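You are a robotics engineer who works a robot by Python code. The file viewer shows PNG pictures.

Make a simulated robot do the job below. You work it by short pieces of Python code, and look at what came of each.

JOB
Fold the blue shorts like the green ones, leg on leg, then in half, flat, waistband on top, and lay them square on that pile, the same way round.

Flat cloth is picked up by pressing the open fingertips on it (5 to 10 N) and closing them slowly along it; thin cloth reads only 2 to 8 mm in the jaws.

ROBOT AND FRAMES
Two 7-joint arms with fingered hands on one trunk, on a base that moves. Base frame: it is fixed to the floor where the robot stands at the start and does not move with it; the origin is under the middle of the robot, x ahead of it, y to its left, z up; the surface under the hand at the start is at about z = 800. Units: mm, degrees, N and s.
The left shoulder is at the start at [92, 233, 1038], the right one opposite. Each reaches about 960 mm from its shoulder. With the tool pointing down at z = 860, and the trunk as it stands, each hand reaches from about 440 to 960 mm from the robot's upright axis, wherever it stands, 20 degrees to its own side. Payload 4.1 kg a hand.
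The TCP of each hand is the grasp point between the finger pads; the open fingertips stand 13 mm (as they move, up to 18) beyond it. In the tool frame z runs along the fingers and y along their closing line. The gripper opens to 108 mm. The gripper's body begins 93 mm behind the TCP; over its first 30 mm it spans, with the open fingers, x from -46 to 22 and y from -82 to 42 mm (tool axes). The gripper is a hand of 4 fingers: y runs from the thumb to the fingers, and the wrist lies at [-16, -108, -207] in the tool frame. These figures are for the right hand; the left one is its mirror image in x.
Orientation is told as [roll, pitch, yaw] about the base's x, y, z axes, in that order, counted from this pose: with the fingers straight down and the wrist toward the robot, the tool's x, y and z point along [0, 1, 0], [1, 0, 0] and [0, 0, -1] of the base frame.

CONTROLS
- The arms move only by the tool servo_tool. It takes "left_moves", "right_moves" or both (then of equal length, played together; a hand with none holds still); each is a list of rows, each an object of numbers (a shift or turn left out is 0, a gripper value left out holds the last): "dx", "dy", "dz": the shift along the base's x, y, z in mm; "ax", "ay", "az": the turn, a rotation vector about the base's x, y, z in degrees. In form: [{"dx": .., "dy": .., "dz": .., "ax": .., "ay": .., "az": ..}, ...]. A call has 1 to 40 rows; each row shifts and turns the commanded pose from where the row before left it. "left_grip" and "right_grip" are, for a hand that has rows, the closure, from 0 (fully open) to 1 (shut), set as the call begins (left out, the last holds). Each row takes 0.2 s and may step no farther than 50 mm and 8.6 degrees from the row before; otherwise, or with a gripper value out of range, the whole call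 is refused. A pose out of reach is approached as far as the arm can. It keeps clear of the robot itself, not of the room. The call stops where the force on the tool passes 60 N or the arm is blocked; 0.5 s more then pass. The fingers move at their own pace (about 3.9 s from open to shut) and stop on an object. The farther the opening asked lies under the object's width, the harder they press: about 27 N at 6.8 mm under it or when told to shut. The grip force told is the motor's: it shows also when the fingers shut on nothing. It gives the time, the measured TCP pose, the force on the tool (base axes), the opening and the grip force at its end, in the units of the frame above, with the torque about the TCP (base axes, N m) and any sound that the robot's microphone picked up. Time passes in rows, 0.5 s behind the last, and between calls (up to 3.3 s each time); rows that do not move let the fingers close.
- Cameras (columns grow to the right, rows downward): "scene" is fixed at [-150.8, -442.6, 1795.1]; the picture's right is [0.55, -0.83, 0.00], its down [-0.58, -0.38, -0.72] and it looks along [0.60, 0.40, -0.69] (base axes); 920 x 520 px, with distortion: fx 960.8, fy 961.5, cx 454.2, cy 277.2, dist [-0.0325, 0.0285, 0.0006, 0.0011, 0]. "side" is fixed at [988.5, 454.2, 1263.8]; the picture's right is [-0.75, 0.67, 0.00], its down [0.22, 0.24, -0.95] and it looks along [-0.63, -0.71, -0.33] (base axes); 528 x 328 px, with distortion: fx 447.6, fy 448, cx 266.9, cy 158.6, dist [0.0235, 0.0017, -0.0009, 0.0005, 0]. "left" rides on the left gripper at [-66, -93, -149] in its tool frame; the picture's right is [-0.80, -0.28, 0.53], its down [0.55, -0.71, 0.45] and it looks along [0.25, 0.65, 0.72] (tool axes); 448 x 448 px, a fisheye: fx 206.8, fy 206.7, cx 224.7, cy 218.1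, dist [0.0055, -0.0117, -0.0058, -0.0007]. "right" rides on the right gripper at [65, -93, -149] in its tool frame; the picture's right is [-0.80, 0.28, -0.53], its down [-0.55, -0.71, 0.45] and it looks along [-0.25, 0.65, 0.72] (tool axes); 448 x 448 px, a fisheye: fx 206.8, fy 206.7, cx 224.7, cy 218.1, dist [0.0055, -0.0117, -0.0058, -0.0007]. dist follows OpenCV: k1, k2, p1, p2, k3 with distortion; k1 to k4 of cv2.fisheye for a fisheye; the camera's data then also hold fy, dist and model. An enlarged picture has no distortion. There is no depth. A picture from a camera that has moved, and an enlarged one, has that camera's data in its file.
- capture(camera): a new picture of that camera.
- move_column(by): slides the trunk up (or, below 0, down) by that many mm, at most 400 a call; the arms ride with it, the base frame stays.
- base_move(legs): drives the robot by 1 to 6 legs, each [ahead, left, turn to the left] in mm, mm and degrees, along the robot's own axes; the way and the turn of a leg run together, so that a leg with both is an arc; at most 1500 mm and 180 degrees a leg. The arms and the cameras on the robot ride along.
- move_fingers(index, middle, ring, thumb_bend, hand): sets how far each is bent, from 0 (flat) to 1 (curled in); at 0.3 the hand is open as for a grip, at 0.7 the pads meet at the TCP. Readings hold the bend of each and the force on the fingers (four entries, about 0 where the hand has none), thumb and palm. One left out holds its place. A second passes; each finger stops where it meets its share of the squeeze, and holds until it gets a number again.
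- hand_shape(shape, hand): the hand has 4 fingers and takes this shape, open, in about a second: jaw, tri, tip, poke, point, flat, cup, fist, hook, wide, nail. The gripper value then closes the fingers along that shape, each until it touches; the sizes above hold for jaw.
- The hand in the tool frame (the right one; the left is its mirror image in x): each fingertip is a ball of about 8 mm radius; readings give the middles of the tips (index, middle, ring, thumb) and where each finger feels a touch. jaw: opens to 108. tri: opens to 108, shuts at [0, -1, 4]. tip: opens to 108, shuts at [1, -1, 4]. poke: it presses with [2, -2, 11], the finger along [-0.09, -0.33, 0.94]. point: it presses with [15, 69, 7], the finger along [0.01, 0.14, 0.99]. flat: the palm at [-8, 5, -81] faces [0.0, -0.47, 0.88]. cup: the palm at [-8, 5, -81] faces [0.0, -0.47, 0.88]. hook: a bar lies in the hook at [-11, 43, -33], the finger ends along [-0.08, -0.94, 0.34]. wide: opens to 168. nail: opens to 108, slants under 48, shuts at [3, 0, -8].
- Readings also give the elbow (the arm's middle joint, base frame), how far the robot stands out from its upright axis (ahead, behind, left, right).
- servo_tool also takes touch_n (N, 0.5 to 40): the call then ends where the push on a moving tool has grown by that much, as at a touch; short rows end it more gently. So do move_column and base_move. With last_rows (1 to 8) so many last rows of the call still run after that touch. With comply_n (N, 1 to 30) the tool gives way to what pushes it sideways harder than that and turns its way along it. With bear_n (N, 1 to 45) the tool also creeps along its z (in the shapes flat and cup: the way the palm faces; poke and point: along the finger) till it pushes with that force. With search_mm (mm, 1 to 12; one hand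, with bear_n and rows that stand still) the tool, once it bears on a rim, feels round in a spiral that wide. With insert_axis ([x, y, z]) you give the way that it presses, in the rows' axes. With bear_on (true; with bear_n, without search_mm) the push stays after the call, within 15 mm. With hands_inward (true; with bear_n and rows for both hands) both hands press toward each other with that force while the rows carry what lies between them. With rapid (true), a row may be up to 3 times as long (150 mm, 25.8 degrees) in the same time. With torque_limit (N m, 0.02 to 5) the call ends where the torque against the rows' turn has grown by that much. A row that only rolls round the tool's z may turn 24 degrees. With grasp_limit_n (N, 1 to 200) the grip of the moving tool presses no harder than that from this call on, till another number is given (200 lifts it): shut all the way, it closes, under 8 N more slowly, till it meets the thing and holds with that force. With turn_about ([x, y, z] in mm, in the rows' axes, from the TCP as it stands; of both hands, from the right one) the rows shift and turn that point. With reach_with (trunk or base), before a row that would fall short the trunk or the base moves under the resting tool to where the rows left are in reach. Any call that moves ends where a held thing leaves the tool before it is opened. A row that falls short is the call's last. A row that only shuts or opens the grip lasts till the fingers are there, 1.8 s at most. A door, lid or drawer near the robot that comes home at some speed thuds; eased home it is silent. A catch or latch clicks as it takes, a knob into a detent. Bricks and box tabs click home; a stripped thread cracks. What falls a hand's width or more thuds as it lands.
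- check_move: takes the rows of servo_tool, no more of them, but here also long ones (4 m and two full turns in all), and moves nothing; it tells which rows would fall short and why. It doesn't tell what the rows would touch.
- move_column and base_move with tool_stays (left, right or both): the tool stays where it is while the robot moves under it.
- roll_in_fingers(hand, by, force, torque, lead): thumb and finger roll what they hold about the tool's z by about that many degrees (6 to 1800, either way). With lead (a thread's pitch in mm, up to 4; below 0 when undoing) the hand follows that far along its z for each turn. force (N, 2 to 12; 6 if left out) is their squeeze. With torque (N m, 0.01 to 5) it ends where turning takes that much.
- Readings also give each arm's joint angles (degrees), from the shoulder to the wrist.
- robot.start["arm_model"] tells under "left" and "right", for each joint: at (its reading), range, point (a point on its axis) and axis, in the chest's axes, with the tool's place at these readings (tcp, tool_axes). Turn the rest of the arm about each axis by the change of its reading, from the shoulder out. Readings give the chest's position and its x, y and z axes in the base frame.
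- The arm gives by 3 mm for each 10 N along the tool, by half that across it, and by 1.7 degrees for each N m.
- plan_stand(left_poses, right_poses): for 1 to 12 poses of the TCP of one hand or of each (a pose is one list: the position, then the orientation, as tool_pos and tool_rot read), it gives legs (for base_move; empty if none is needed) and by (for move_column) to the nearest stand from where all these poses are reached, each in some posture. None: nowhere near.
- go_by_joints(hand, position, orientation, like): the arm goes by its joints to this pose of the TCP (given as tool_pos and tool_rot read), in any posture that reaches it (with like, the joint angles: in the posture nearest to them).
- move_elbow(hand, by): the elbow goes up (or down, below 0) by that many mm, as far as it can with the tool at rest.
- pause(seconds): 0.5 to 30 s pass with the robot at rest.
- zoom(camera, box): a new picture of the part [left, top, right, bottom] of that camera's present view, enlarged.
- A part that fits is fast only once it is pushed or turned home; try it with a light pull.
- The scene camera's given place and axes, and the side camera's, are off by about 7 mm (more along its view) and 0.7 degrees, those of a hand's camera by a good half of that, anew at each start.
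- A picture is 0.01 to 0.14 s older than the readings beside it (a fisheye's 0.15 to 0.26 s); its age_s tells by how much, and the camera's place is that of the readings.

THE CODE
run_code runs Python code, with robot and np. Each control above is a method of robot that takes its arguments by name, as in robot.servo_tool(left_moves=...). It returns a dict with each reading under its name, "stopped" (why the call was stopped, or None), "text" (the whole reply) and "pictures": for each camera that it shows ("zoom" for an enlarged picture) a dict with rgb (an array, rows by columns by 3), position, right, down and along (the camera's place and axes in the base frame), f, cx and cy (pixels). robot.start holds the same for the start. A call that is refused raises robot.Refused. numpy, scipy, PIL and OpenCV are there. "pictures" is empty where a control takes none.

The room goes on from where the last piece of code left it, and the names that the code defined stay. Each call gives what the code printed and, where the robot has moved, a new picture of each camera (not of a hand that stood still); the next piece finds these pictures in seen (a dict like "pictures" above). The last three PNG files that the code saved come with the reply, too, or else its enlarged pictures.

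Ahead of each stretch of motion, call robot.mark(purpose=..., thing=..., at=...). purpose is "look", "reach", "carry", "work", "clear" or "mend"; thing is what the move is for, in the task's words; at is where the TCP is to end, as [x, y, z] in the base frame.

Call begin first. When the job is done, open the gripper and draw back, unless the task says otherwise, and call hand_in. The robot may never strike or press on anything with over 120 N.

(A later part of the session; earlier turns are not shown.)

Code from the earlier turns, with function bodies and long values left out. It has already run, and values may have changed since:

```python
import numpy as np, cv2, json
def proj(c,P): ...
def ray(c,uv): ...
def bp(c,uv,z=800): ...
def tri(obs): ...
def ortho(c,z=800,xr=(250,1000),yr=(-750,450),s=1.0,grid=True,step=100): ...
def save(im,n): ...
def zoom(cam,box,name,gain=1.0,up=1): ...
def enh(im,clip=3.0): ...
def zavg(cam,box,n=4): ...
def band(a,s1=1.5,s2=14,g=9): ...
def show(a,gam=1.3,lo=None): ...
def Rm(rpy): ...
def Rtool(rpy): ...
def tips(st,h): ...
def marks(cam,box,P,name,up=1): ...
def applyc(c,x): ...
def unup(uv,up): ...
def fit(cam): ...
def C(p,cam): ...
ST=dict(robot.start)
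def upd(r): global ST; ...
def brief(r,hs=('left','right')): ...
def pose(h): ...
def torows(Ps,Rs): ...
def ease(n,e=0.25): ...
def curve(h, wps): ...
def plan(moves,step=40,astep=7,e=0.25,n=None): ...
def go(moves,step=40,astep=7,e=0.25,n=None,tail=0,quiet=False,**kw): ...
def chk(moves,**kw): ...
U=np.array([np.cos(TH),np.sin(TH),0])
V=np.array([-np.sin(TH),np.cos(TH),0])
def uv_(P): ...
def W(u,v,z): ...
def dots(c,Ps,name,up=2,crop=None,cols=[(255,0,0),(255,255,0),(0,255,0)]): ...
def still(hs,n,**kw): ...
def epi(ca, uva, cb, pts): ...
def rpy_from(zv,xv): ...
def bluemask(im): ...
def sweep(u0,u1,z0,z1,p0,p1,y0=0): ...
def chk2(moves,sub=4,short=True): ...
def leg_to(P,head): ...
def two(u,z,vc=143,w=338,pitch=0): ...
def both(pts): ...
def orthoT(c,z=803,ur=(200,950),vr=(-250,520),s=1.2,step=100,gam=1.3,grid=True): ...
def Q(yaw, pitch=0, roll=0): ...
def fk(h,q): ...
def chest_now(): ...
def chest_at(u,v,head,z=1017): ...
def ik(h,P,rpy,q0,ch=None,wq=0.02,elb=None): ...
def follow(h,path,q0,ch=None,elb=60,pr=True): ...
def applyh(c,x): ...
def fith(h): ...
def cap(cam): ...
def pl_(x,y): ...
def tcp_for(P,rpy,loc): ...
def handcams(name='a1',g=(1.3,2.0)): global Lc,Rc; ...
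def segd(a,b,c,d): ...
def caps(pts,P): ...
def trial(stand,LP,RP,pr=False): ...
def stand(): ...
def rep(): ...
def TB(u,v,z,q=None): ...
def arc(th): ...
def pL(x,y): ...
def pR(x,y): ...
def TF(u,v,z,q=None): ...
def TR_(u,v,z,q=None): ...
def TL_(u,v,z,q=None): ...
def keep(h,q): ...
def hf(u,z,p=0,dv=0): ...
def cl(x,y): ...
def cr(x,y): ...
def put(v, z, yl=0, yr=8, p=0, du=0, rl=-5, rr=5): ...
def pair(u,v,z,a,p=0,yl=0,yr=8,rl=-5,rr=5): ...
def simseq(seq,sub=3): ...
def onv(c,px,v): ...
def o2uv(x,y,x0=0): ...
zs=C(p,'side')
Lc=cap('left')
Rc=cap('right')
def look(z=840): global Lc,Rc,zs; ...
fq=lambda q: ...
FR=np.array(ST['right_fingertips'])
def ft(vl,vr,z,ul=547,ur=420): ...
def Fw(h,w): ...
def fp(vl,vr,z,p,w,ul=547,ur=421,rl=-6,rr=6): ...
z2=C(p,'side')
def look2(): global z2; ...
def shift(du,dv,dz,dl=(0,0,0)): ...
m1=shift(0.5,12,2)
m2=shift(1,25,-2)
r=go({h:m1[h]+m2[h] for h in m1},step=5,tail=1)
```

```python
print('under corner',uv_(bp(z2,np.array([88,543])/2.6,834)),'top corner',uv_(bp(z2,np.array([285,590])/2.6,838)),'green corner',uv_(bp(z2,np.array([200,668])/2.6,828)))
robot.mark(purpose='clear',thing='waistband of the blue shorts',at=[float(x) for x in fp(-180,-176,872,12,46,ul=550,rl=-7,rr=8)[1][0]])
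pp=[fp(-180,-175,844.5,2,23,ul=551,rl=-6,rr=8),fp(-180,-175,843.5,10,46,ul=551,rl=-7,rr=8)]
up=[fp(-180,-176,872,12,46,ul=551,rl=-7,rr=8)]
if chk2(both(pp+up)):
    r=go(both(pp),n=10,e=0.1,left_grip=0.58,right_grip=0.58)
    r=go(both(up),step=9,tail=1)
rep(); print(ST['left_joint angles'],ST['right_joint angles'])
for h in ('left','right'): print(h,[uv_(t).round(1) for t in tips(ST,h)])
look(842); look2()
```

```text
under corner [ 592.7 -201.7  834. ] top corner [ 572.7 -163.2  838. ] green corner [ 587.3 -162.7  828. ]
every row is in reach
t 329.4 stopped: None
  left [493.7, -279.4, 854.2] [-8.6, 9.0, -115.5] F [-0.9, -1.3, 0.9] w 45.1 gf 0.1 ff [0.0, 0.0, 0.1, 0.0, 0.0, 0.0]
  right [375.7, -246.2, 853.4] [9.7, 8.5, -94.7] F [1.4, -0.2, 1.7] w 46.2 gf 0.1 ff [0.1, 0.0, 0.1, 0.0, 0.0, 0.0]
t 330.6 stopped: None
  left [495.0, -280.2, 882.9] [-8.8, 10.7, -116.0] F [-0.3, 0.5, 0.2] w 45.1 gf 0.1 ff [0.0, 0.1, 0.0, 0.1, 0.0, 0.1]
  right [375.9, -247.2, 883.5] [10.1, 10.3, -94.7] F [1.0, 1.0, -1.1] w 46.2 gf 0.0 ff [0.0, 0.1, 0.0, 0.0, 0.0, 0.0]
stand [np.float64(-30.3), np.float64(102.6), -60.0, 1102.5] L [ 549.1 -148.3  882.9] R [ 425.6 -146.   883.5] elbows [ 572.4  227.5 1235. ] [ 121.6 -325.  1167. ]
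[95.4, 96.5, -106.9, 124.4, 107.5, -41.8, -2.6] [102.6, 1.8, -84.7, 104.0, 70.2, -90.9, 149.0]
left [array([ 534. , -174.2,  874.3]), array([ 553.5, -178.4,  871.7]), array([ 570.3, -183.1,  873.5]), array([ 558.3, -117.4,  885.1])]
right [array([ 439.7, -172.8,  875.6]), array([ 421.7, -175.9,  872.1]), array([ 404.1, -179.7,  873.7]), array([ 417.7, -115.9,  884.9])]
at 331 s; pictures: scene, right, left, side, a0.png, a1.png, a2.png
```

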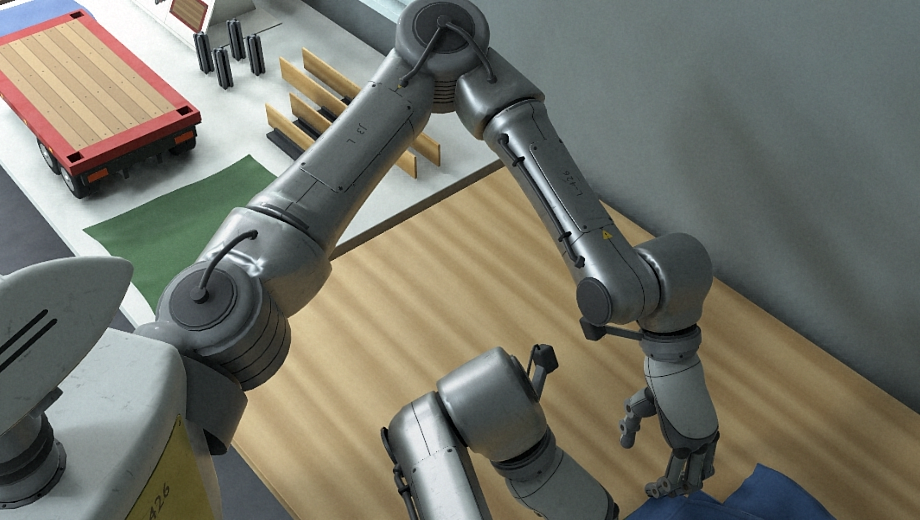

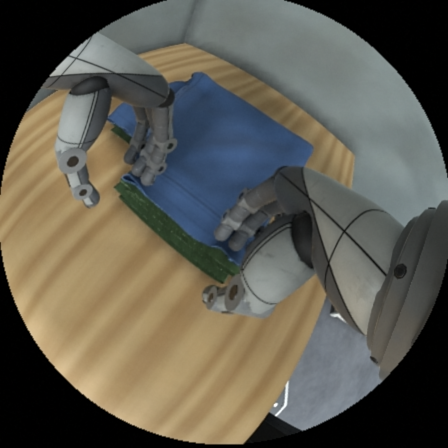

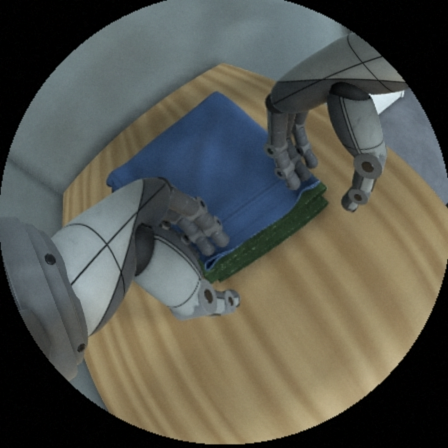

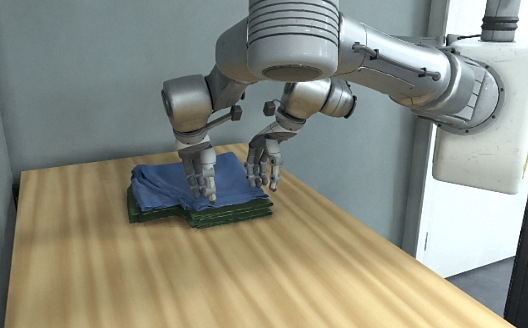

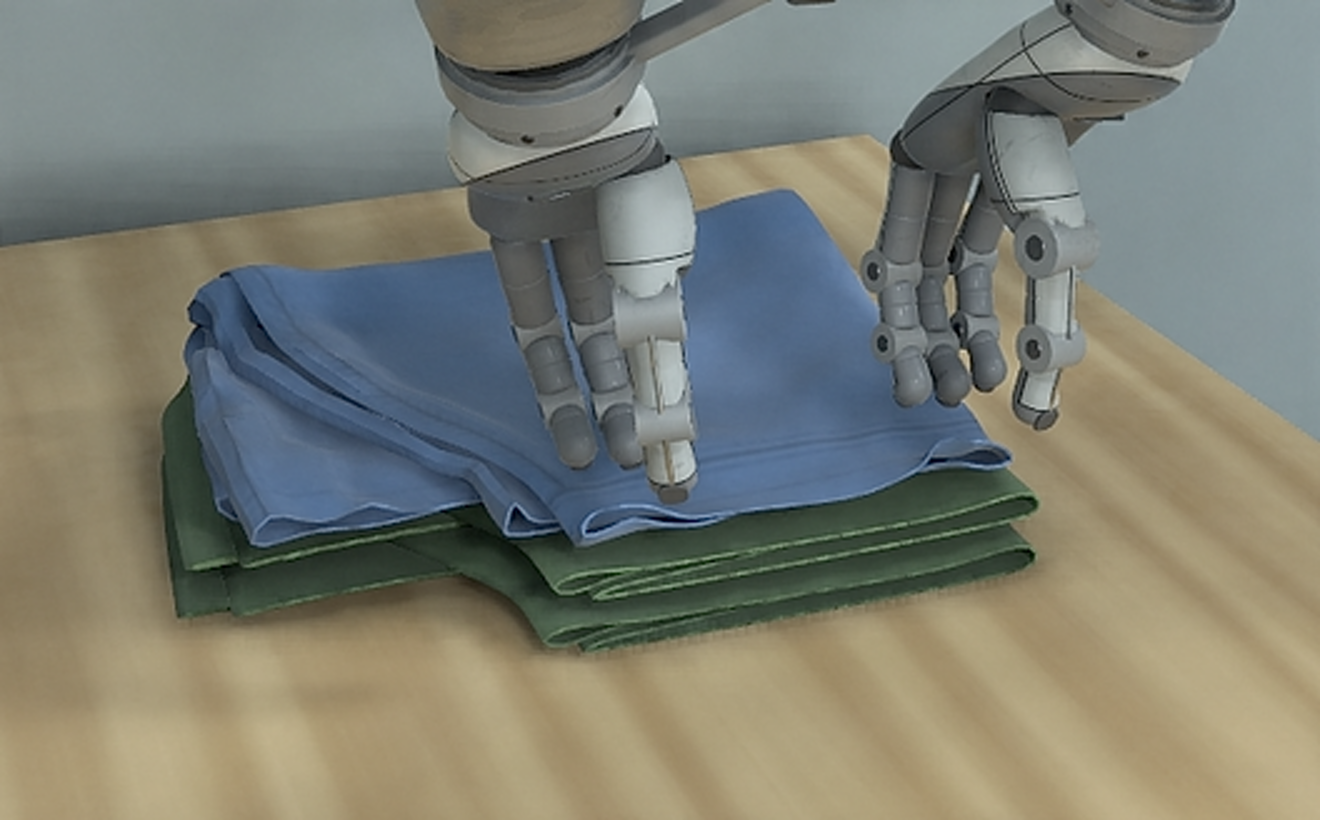

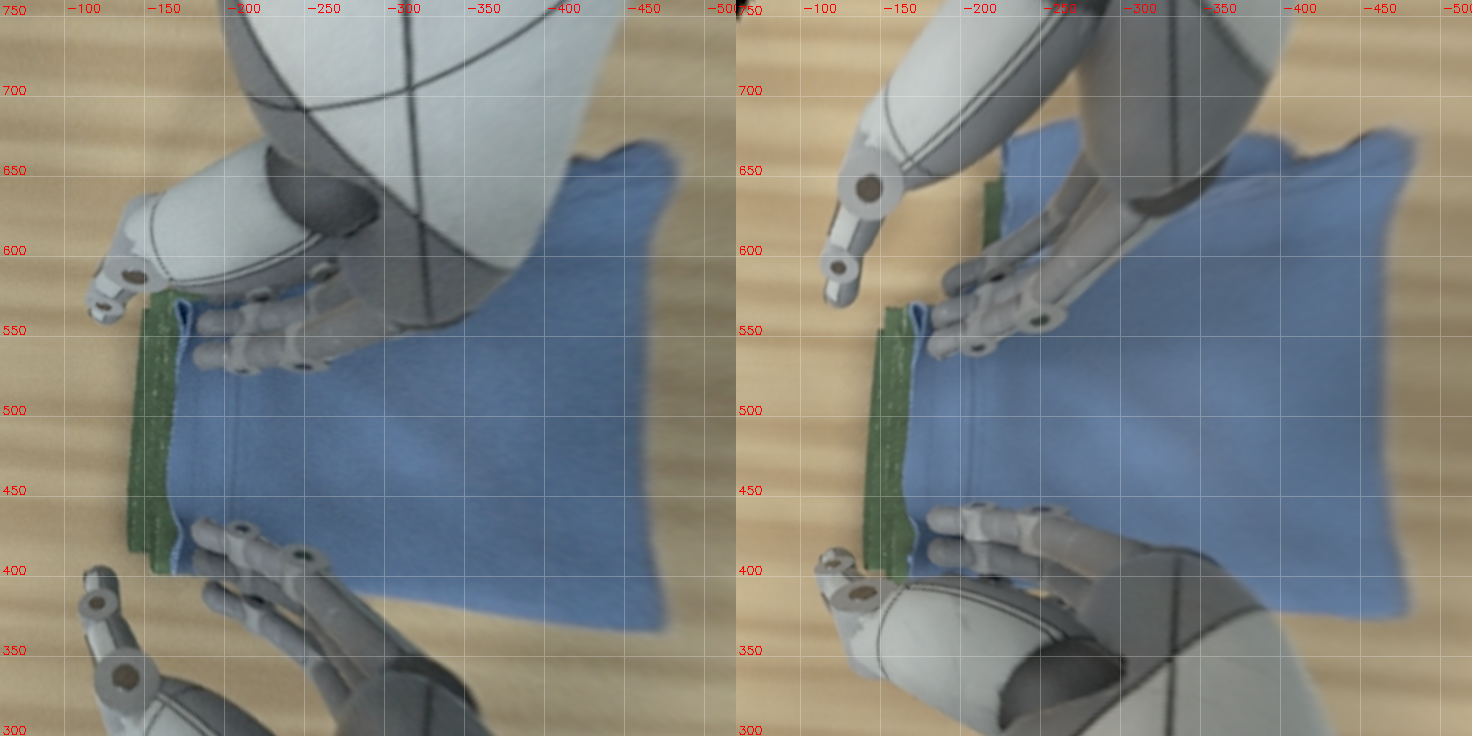

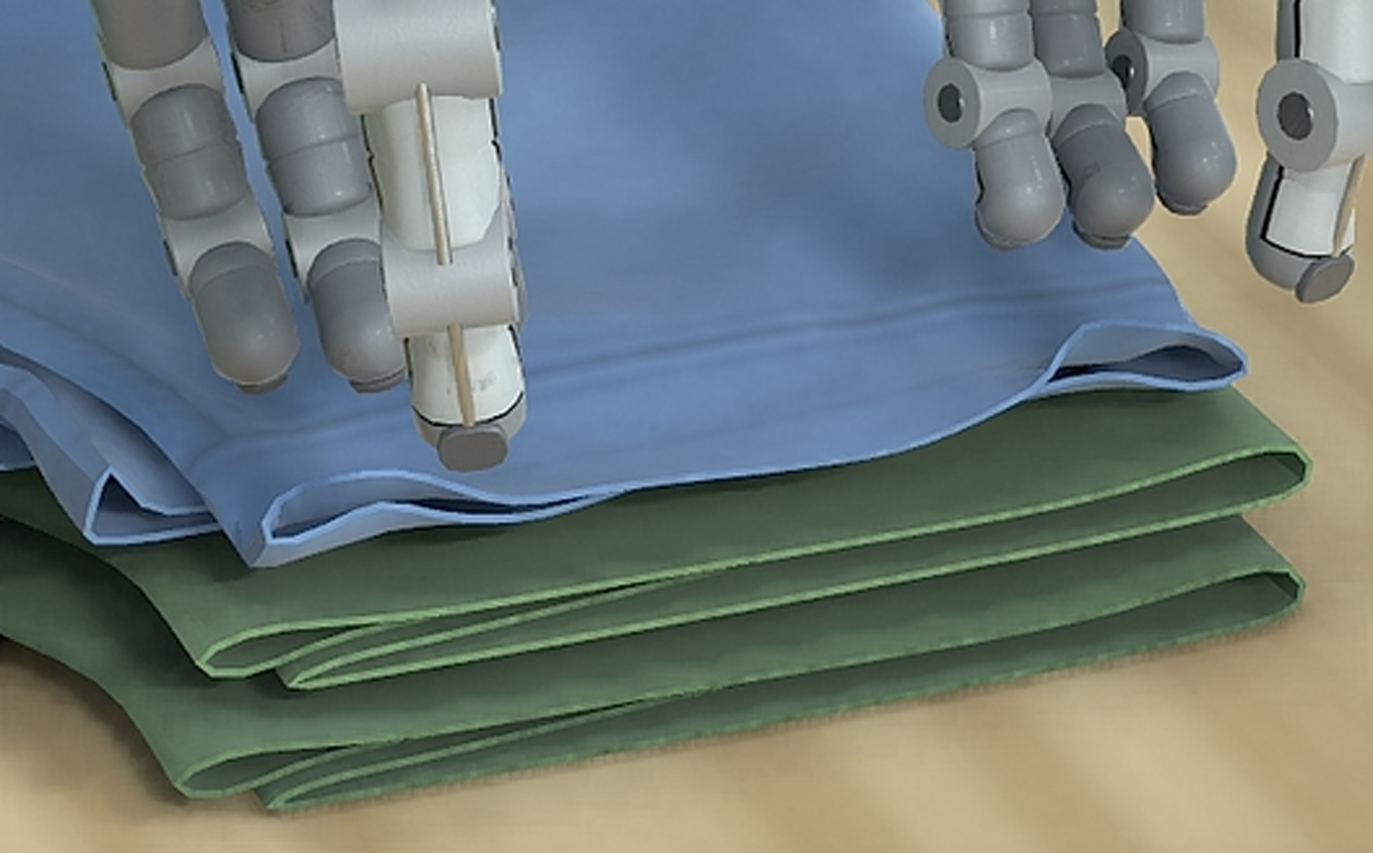

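```python
robot.mark(purpose='reach',thing='waist corner of the blue shorts',at=[float(x) for x in W(583,-214,860)])
r=upd(robot.hand_shape(shape='poke',hand='left')); brief(r,['left']); print(ST['left_fingertips'],ST['left_bend'])
FP=np.array(ST['left_fingertips']); ip=int(np.argmax(FP[:,2])); print(ip)
qP=fq(Q(-4,6,-8))
PK=lambda u,v,z:(tcp_for(W(u,v,z),qP,FP[ip]),qP)
print([uv_(t).round() for t in PK(584,-215,843)[0]+FP@Rtool(qP).T])
qF=fq(Q(10,15,5))
RF=lambda u,v,z:(tcp_for(W(u,v,z),qF,FR[1]),qF)
mv={'left':[PK(575,-200,880),PK(584,-216,866)],'right':[RF(418,-290,900),RF(414,-425,905)]}
if chk2(mv): r=go(mv,step=30,tail=1)
rep(); print(ST['left_joint angles'],ST['right_joint angles'])
for h in ('left','right'): print(h,[uv_(t).round(1) for t in tips(ST,h)])
look(842); look2()
```

```text
t 332.2 stopped: None
  left [495.2, -280.0, 882.9] [-8.8, 10.7, -116.0] F [-0.3, 0.6, 0.4] w 0.0 gf 0.0 ff [0.0, 0.1, 0.1, 0.0, 0.0, 0.0]
[[-1.5, 2.6, 4.6], [10.1, -2.9, -45.6], [26.7, -7.1, -56.7], [-5.9, -1.4, -39.8]] [0.7, 0.9, 0.93, 1.0]
0
[array([ 584., -215.,  843.]), array([ 603., -216.,  891.]), array([ 621., -215.,  900.]), array([ 586., -215.,  888.])]
every row is in reach
t 334.9 stopped: None
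  left [514.7, -353.4, 870.5] [-8.4, 5.3, -111.1] F [-1.1, -0.7, 1.2] w 0.0 gf 0.1 ff [0.0, 0.0, 0.0, 0.1, 0.0, 0.0]
  right [307.3, -488.0, 917.0] [7.9, 14.1, -95.0] F [1.7, 1.1, 2.0] w 46.2 gf 0.0 ff [0.0, 0.0, 0.0, 0.0, 0.0, 0.0]
stand [np.float64(-30.3), np.float64(102.6), -60.0, 1102.9] L [ 586.4 -214.3  870.5] R [ 419.  -396.2  917. ] elbows [ 583.6  179.8 1228. ] [  25.9 -414.6 1173. ]
[92.7, 89.1, -106.5, 113.8, 109.6, -34.1, -3.2] [97.2, 20.8, -84.0, 89.6, 73.5, -80.9, 115.4]
left [array([ 582.9, -212.8,  868. ]), array([ 603.1, -216.1,  918.9]), array([ 622.2, -215. ,  924.9]), array([ 587.4, -214.8,  915.2])]
right [array([ 432.8, -422.5,  906.9]), array([ 414.6, -425.4,  904.1]), array([ 397.1, -429.4,  906.2]), array([ 411.1, -366.4,  920.6])]
at 335 s; pictures: scene, right, left, side, a0.png, a1.png, a2.png
```

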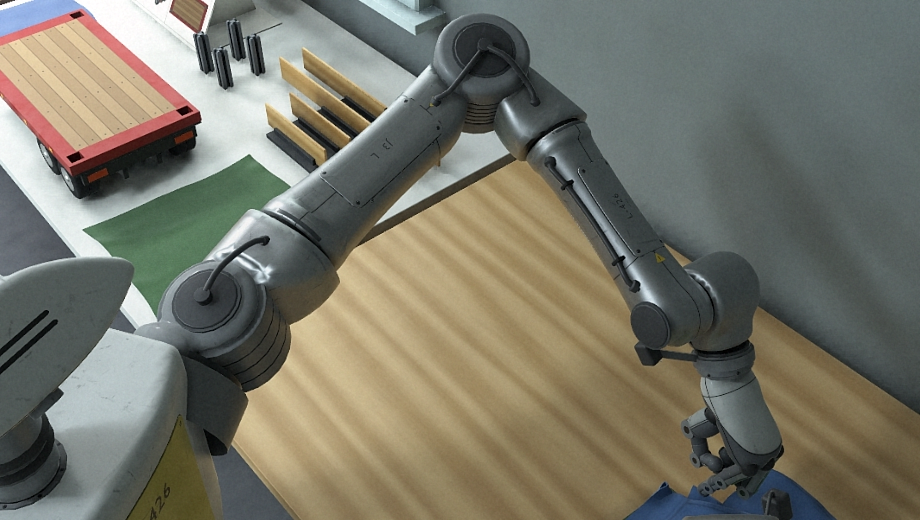

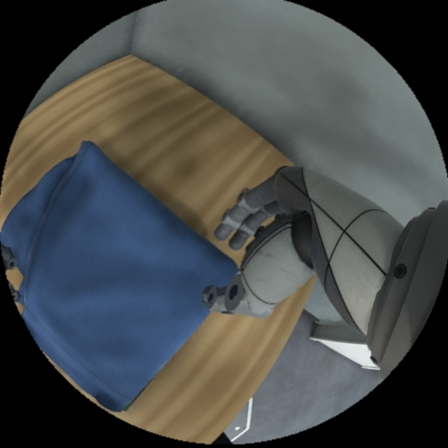

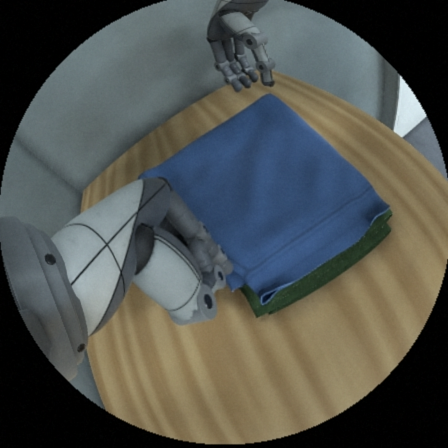

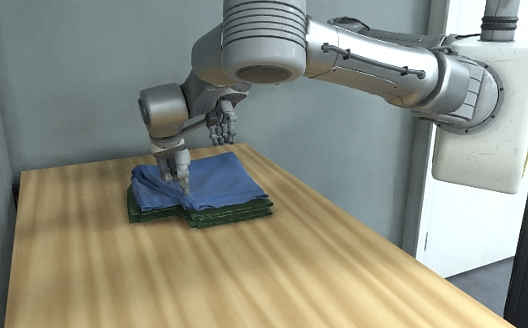

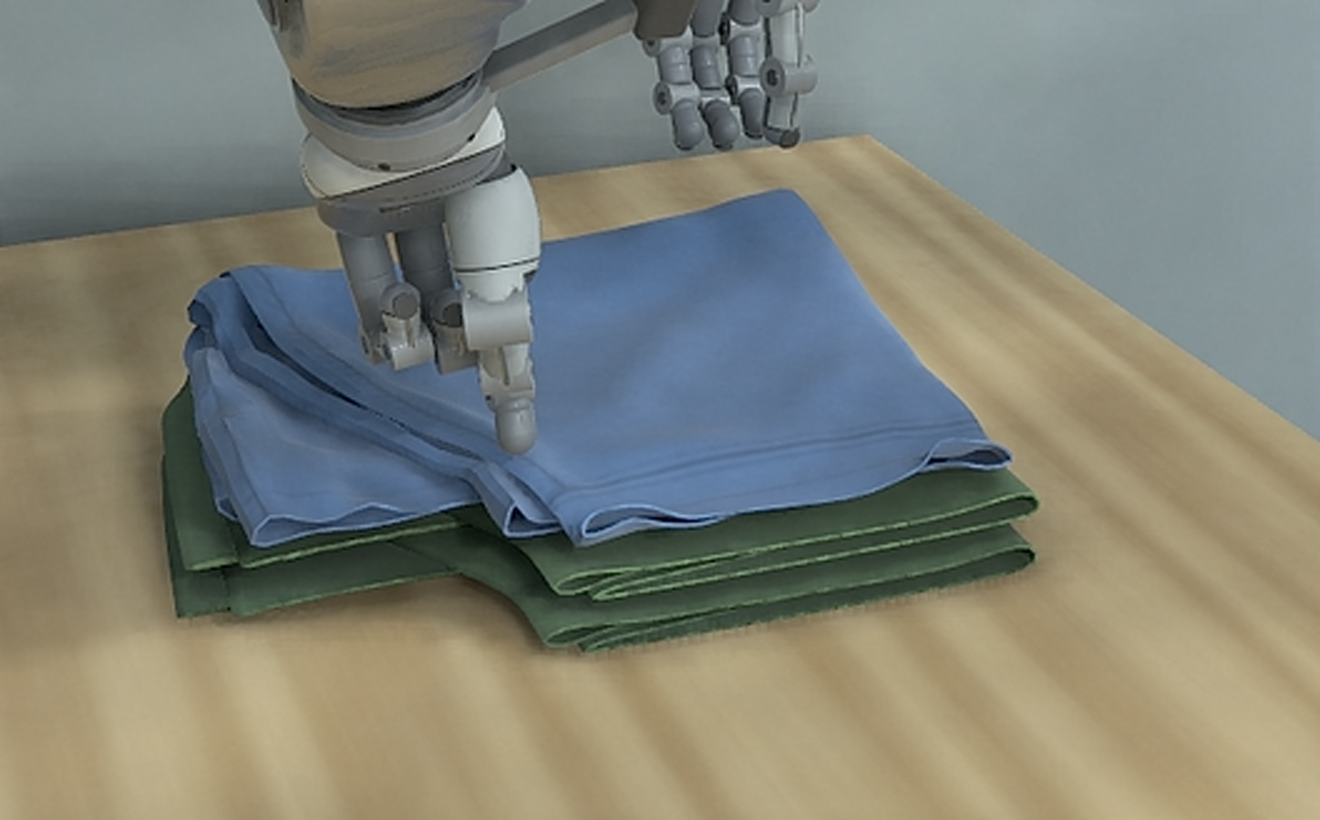

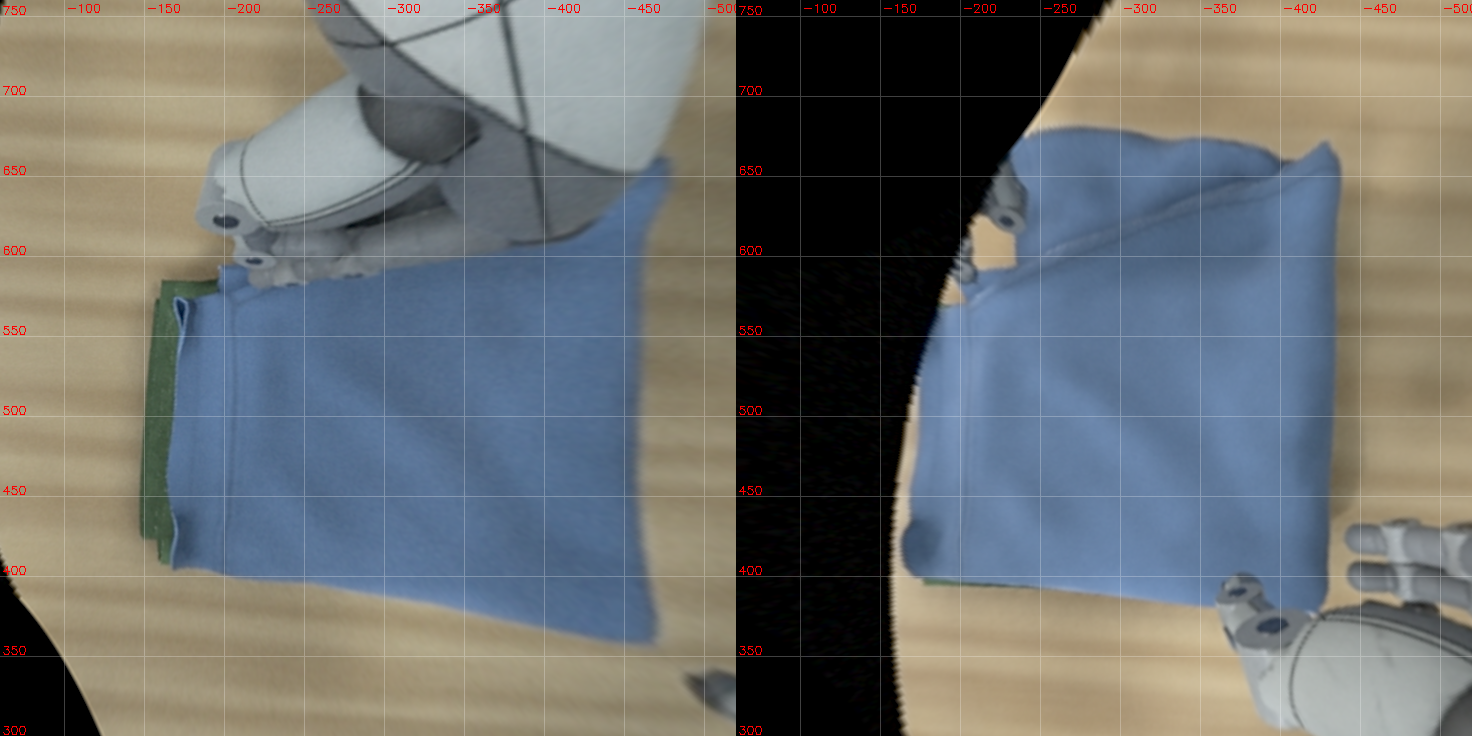

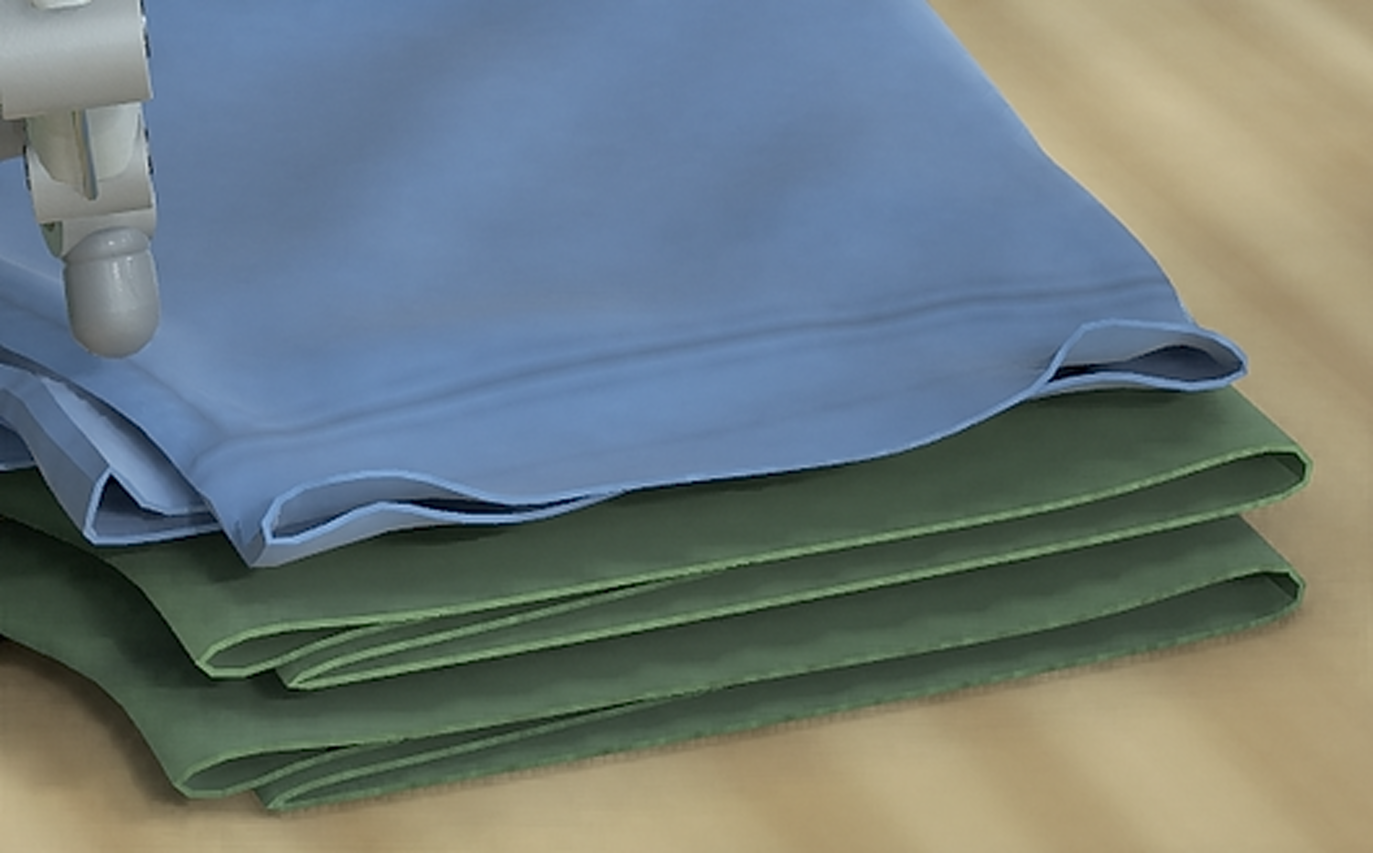

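```python
FP=np.array(ST['left_fingertips'])
robot.mark(purpose='work',thing='waist corner of the blue shorts',at=[float(x) for x in PK(583,-184,841.5)[0]])
r=go({'left':[PK(586,-214,852),PK(585,-212,842.5),PK(584.5,-207,841.5),PK(583,-185,841.5)]},step=5,tail=2)
print([uv_(t).round(1) for t in tips(ST,'left')][0])
look(842); look2()
```

```text
t 338.2 stopped: None
  left [521.1, -326.8, 844.7] [-8.4, 5.3, -111.1] F [-0.1, -3.2, 1.9] w 0.0 gf 0.0 ff [0.0, 0.1, 0.0, 0.0, 0.0, 0.0]
[ 582.3 -185.9  842.1]
at 338 s; pictures: scene, left, side, a0.png, a1.png, a2.png
```

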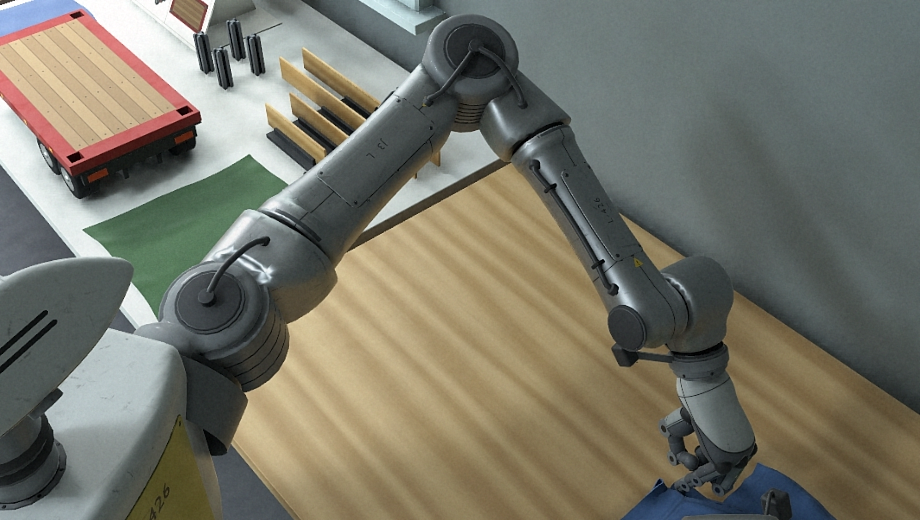

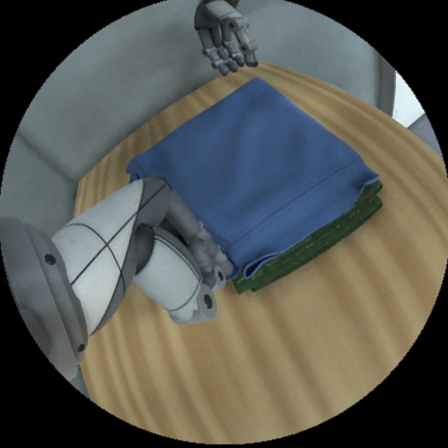

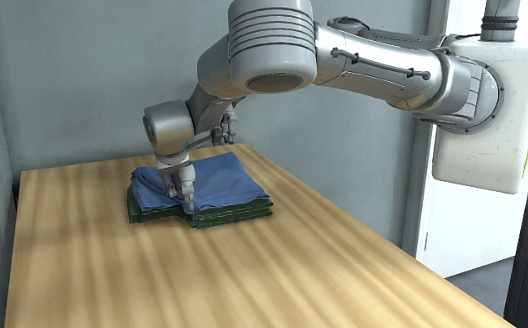

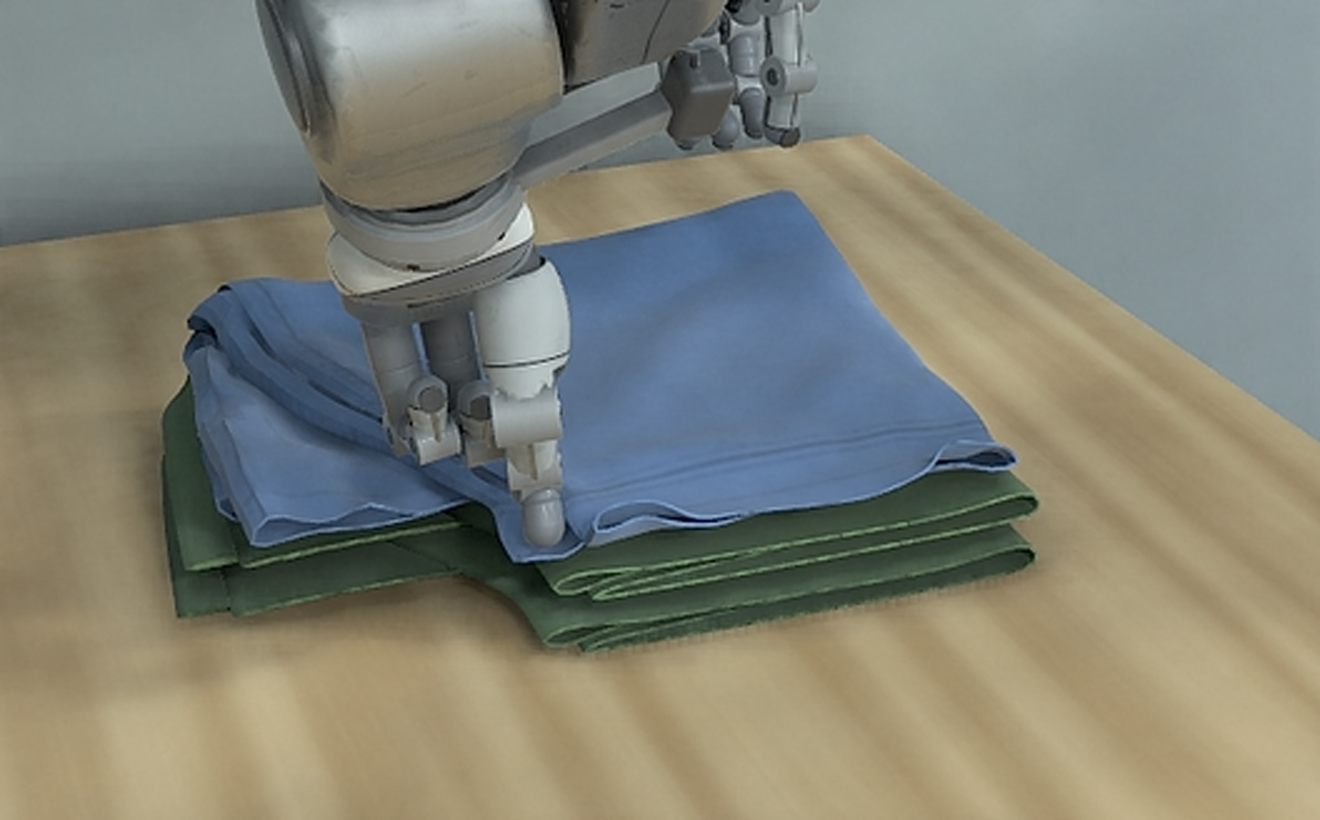

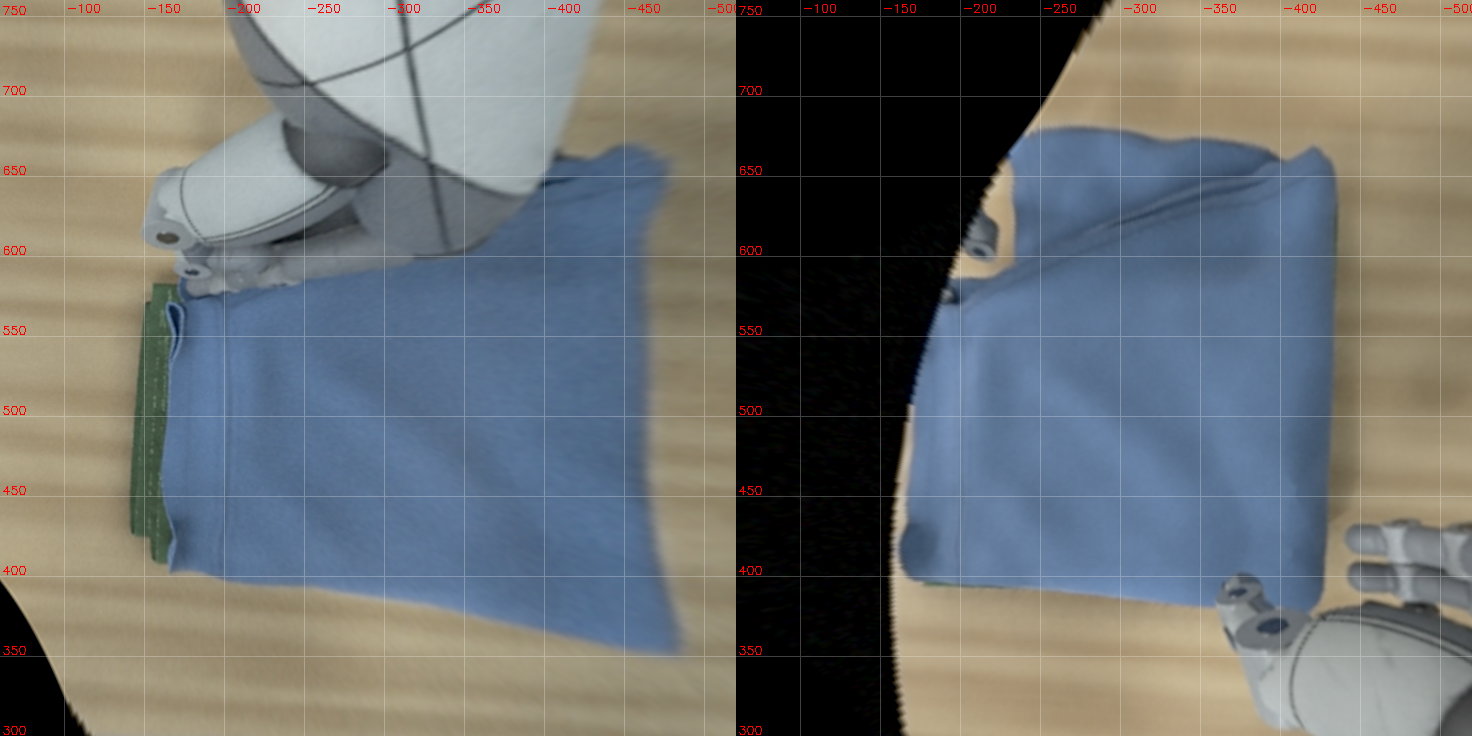

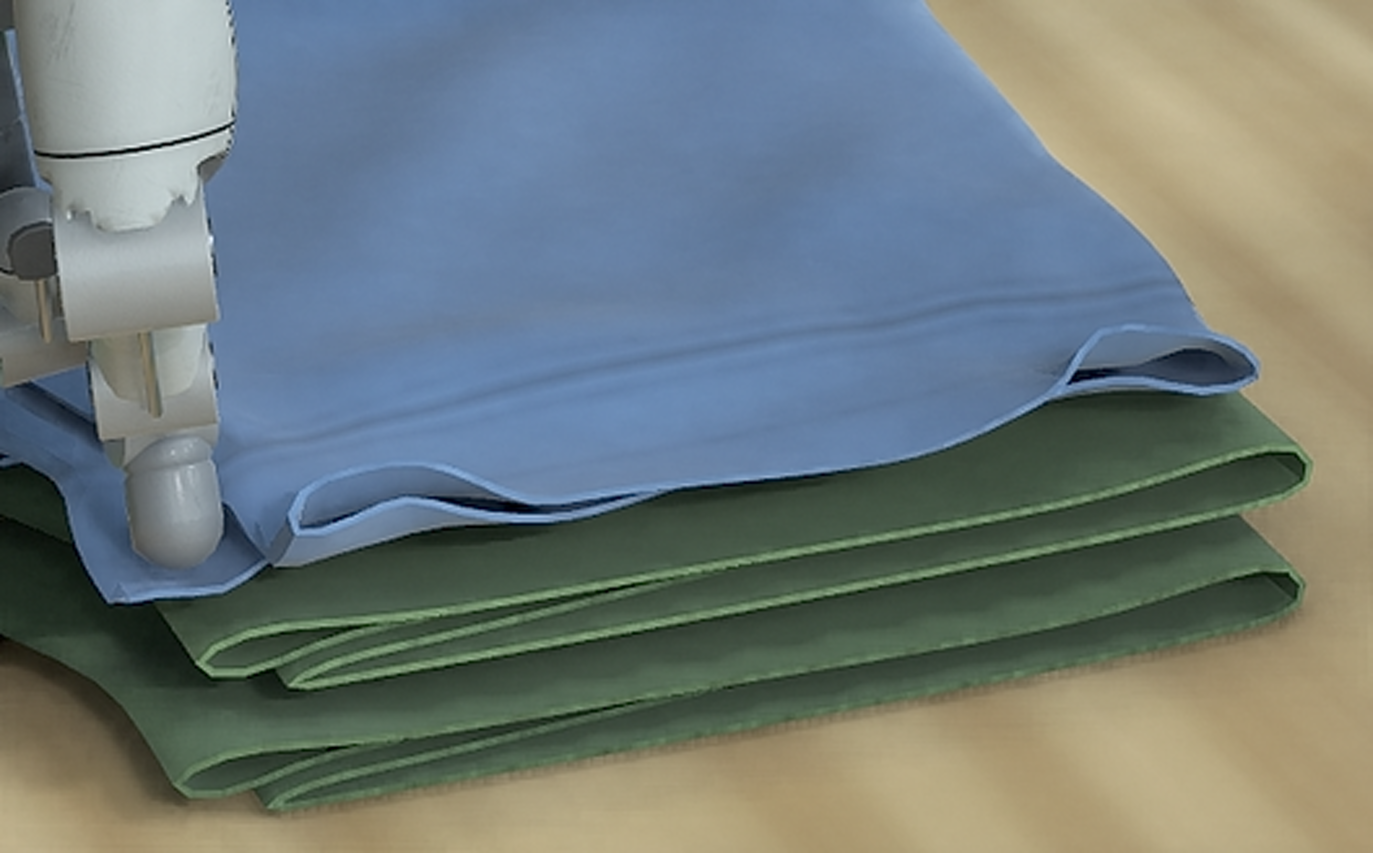

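```python
for n,px in (('near top',(785,190)),('near2',(700,211)),('mid',(560,243)),('far',(330,281)),('far top',(250,279))):
    print(n,[onv(zs,np.array(px)/2.5,v).round() for v in (-405,-415,-425)])
print(uv_(Lc['position']),uv_(Rc['position']))
save(np.hstack([orthoT(Lc,865,(300,760),(-520,-60),s=1.6,step=50,gam=1.5),orthoT(Rc,865,(300,760),(-520,-60),s=1.6,step=50,gam=1.5)]),'a1')
p=zavg('side',[120,145,210,215],4)
save(cv2.resize(show(p['avg'],1.4),None,fx=2.4,fy=2.4,interpolation=cv2.INTER_CUBIC),'a2')
```

```text
near top [array([ 394., -405.,  878.]), array([ 389., -415.,  875.]), array([ 385., -425.,  871.])]
near2 [array([ 435., -405.,  875.]), array([ 432., -415.,  871.]), array([ 428., -425.,  867.])]
mid [array([ 502., -405.,  870.]), array([ 498., -415.,  866.]), array([ 495., -425.,  862.])]
far [array([ 604., -405.,  869.]), array([ 601., -415.,  865.]), array([ 599., -425.,  862.])]
far top [array([ 637., -405.,  875.]), array([ 635., -415.,  872.]), array([ 633., -425.,  868.])]
[ 546.5 -104.5 1013. ] [ 452.  -339.5 1088.2]
at 338 s; pictures: a1.png, a2.png
```

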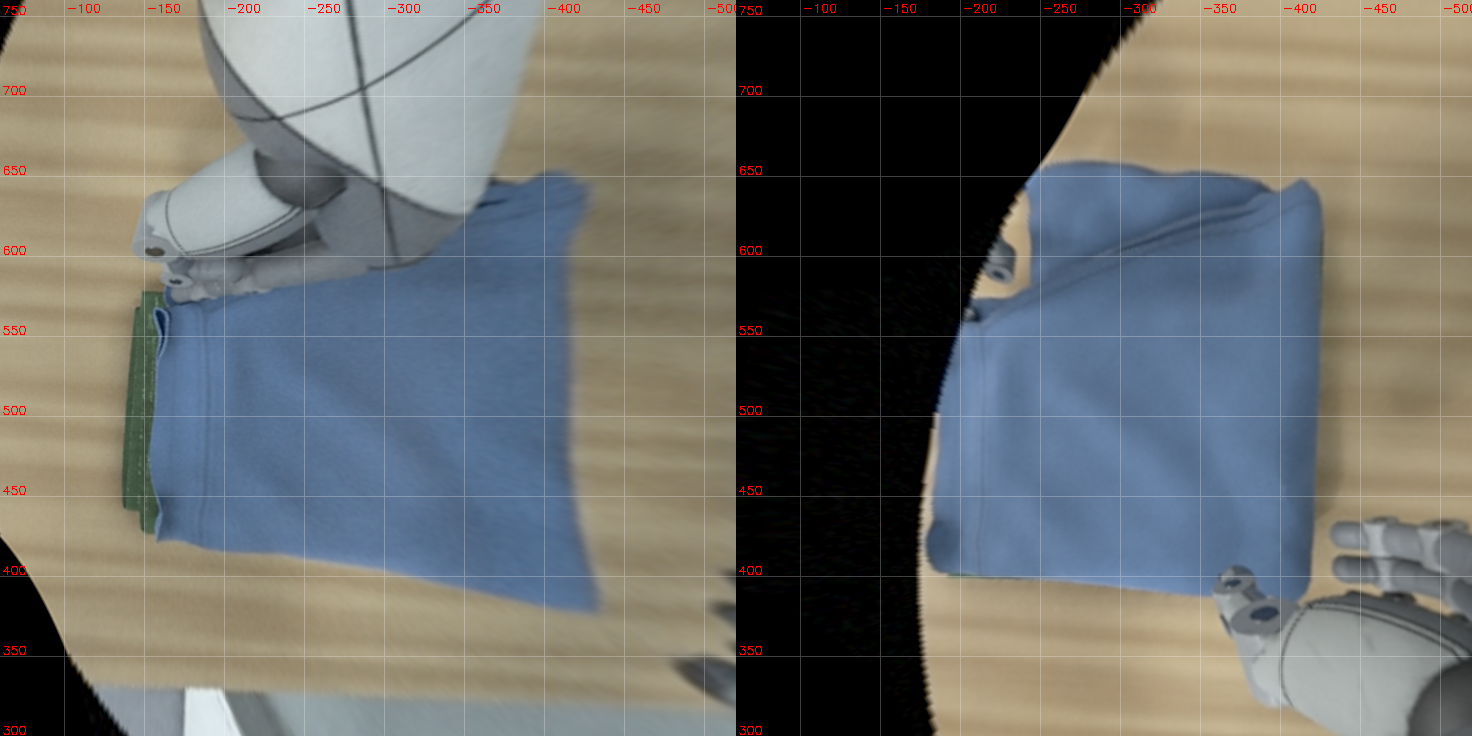

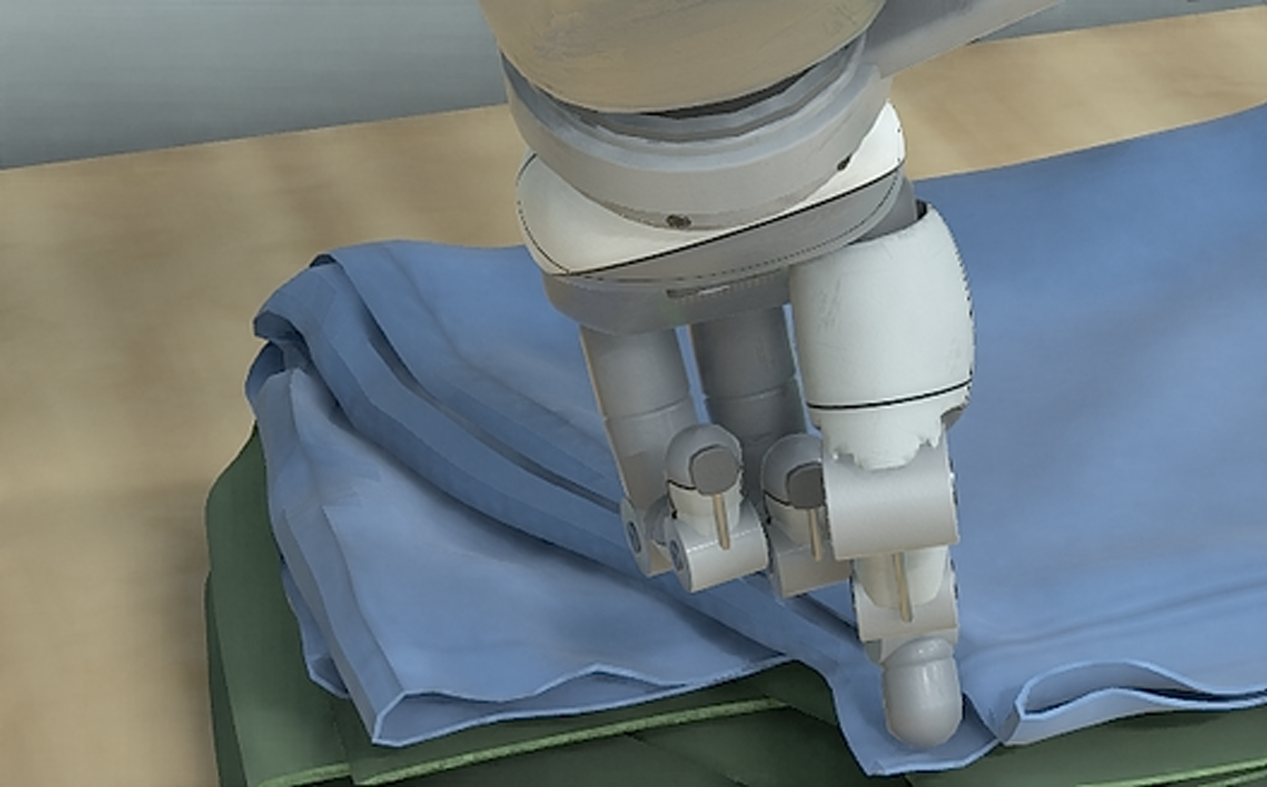

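```python
robot.mark(purpose='reach',thing='half fold of the blue shorts',at=[float(x) for x in W(630,-355,910)])
r=go({'left':[PK(583,-186,856),PK(588,-205,890),PK(600,-250,905)]},step=16,quiet=True)
r=upd(robot.hand_shape(shape='jaw',hand='left')); FL2=np.array(ST['left_fingertips']); print(FL2)
qG=fq(Q(0,14,-7)); qF=fq(Q(4,15,7))
LF=lambda u,v,z:(tcp_for(W(u,v,z),qG,FL2[1]),qG)
RF=lambda u,v,z:(tcp_for(W(u,v,z),qF,FR[1]),qF)
print([uv_(t).round() for t in LF(629,-416,848)[0]+FL2@Rtool(qG).T],[uv_(t).round() for t in RF(414,-408,848)[0]+FR@Rtool(qF).T])
mv={'left':[LF(622,-385,903),LF(629,-412,888),LF(629,-416,866),LF(629,-417,849)],'right':[RF(414,-412,901),RF(414,-405,890),RF(414,-407,866),RF(414,-408,849)]}
if chk2(mv):
    robot.mark(purpose='work',thing='half fold of the blue shorts',at=[float(x) for x in mv['right'][-1][0]])
    r=go(mv,step=13,tail=2)
rep(); print(ST['left_joint angles'],ST['right_joint angles'])
for h in ('left','right'): print(h,[uv_(t).round(1) for t in tips(ST,h)])
look(842)
```

```text
[[ -7.   54.9   6.3]
 [ 10.7  52.9   4.3]
 [ 26.9  55.    1.3]
 [  6.7 -57.9   1.2]]
[array([ 611., -417.,  848.]), array([ 629., -416.,  848.]), array([ 645., -419.,  848.]), array([ 632., -309.,  878.])] [array([ 434., -407.,  851.]), array([ 414., -408.,  848.]), array([ 397., -411.,  850.]), array([ 417., -349.,  866.])]
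every row is in reach
t 345.0 stopped: None
  left [511.0, -509.9, 868.7] [-7.0, 13.6, -108.0] F [-0.9, 0.8, 5.5] w 102.5 gf 0.0 ff [0.0, 0.1, 0.0, 0.0, 0.0, 0.0]
  right [314.7, -471.8, 865.2] [8.1, 13.9, -100.2] F [2.0, 1.5, 7.0] w 46.2 gf 0.0 ff [0.1, 0.0, 0.0, 0.0, 0.0, 0.0]
stand [np.float64(-30.3), np.float64(102.6), -60.0, 1103.6] L [ 621.8 -366.8  868.7] R [ 422.1 -378.7  865.2] elbows [ 568.     3.4 1201.1] [  40.7 -407.7 1144. ]
[91.6, 62.1, -100.9, 79.1, 117.2, -48.5, -5.3] [94.1, 17.1, -87.2, 89.3, 69.8, -80.8, 124.3]
left [array([ 609. , -424.6,  851.6]), array([ 626.3, -424.1,  849.5]), array([ 644.6, -428. ,  851.2]), array([ 632.8, -306.8,  880. ])]
right [array([ 433.5, -406.2,  855.2]), array([ 415. , -406.6,  853.4]), array([ 397.6, -408.6,  853. ]), array([ 417. , -348.2,  868.7])]
at 345 s; pictures: scene, right, left, side, a0.png, a1.png
```

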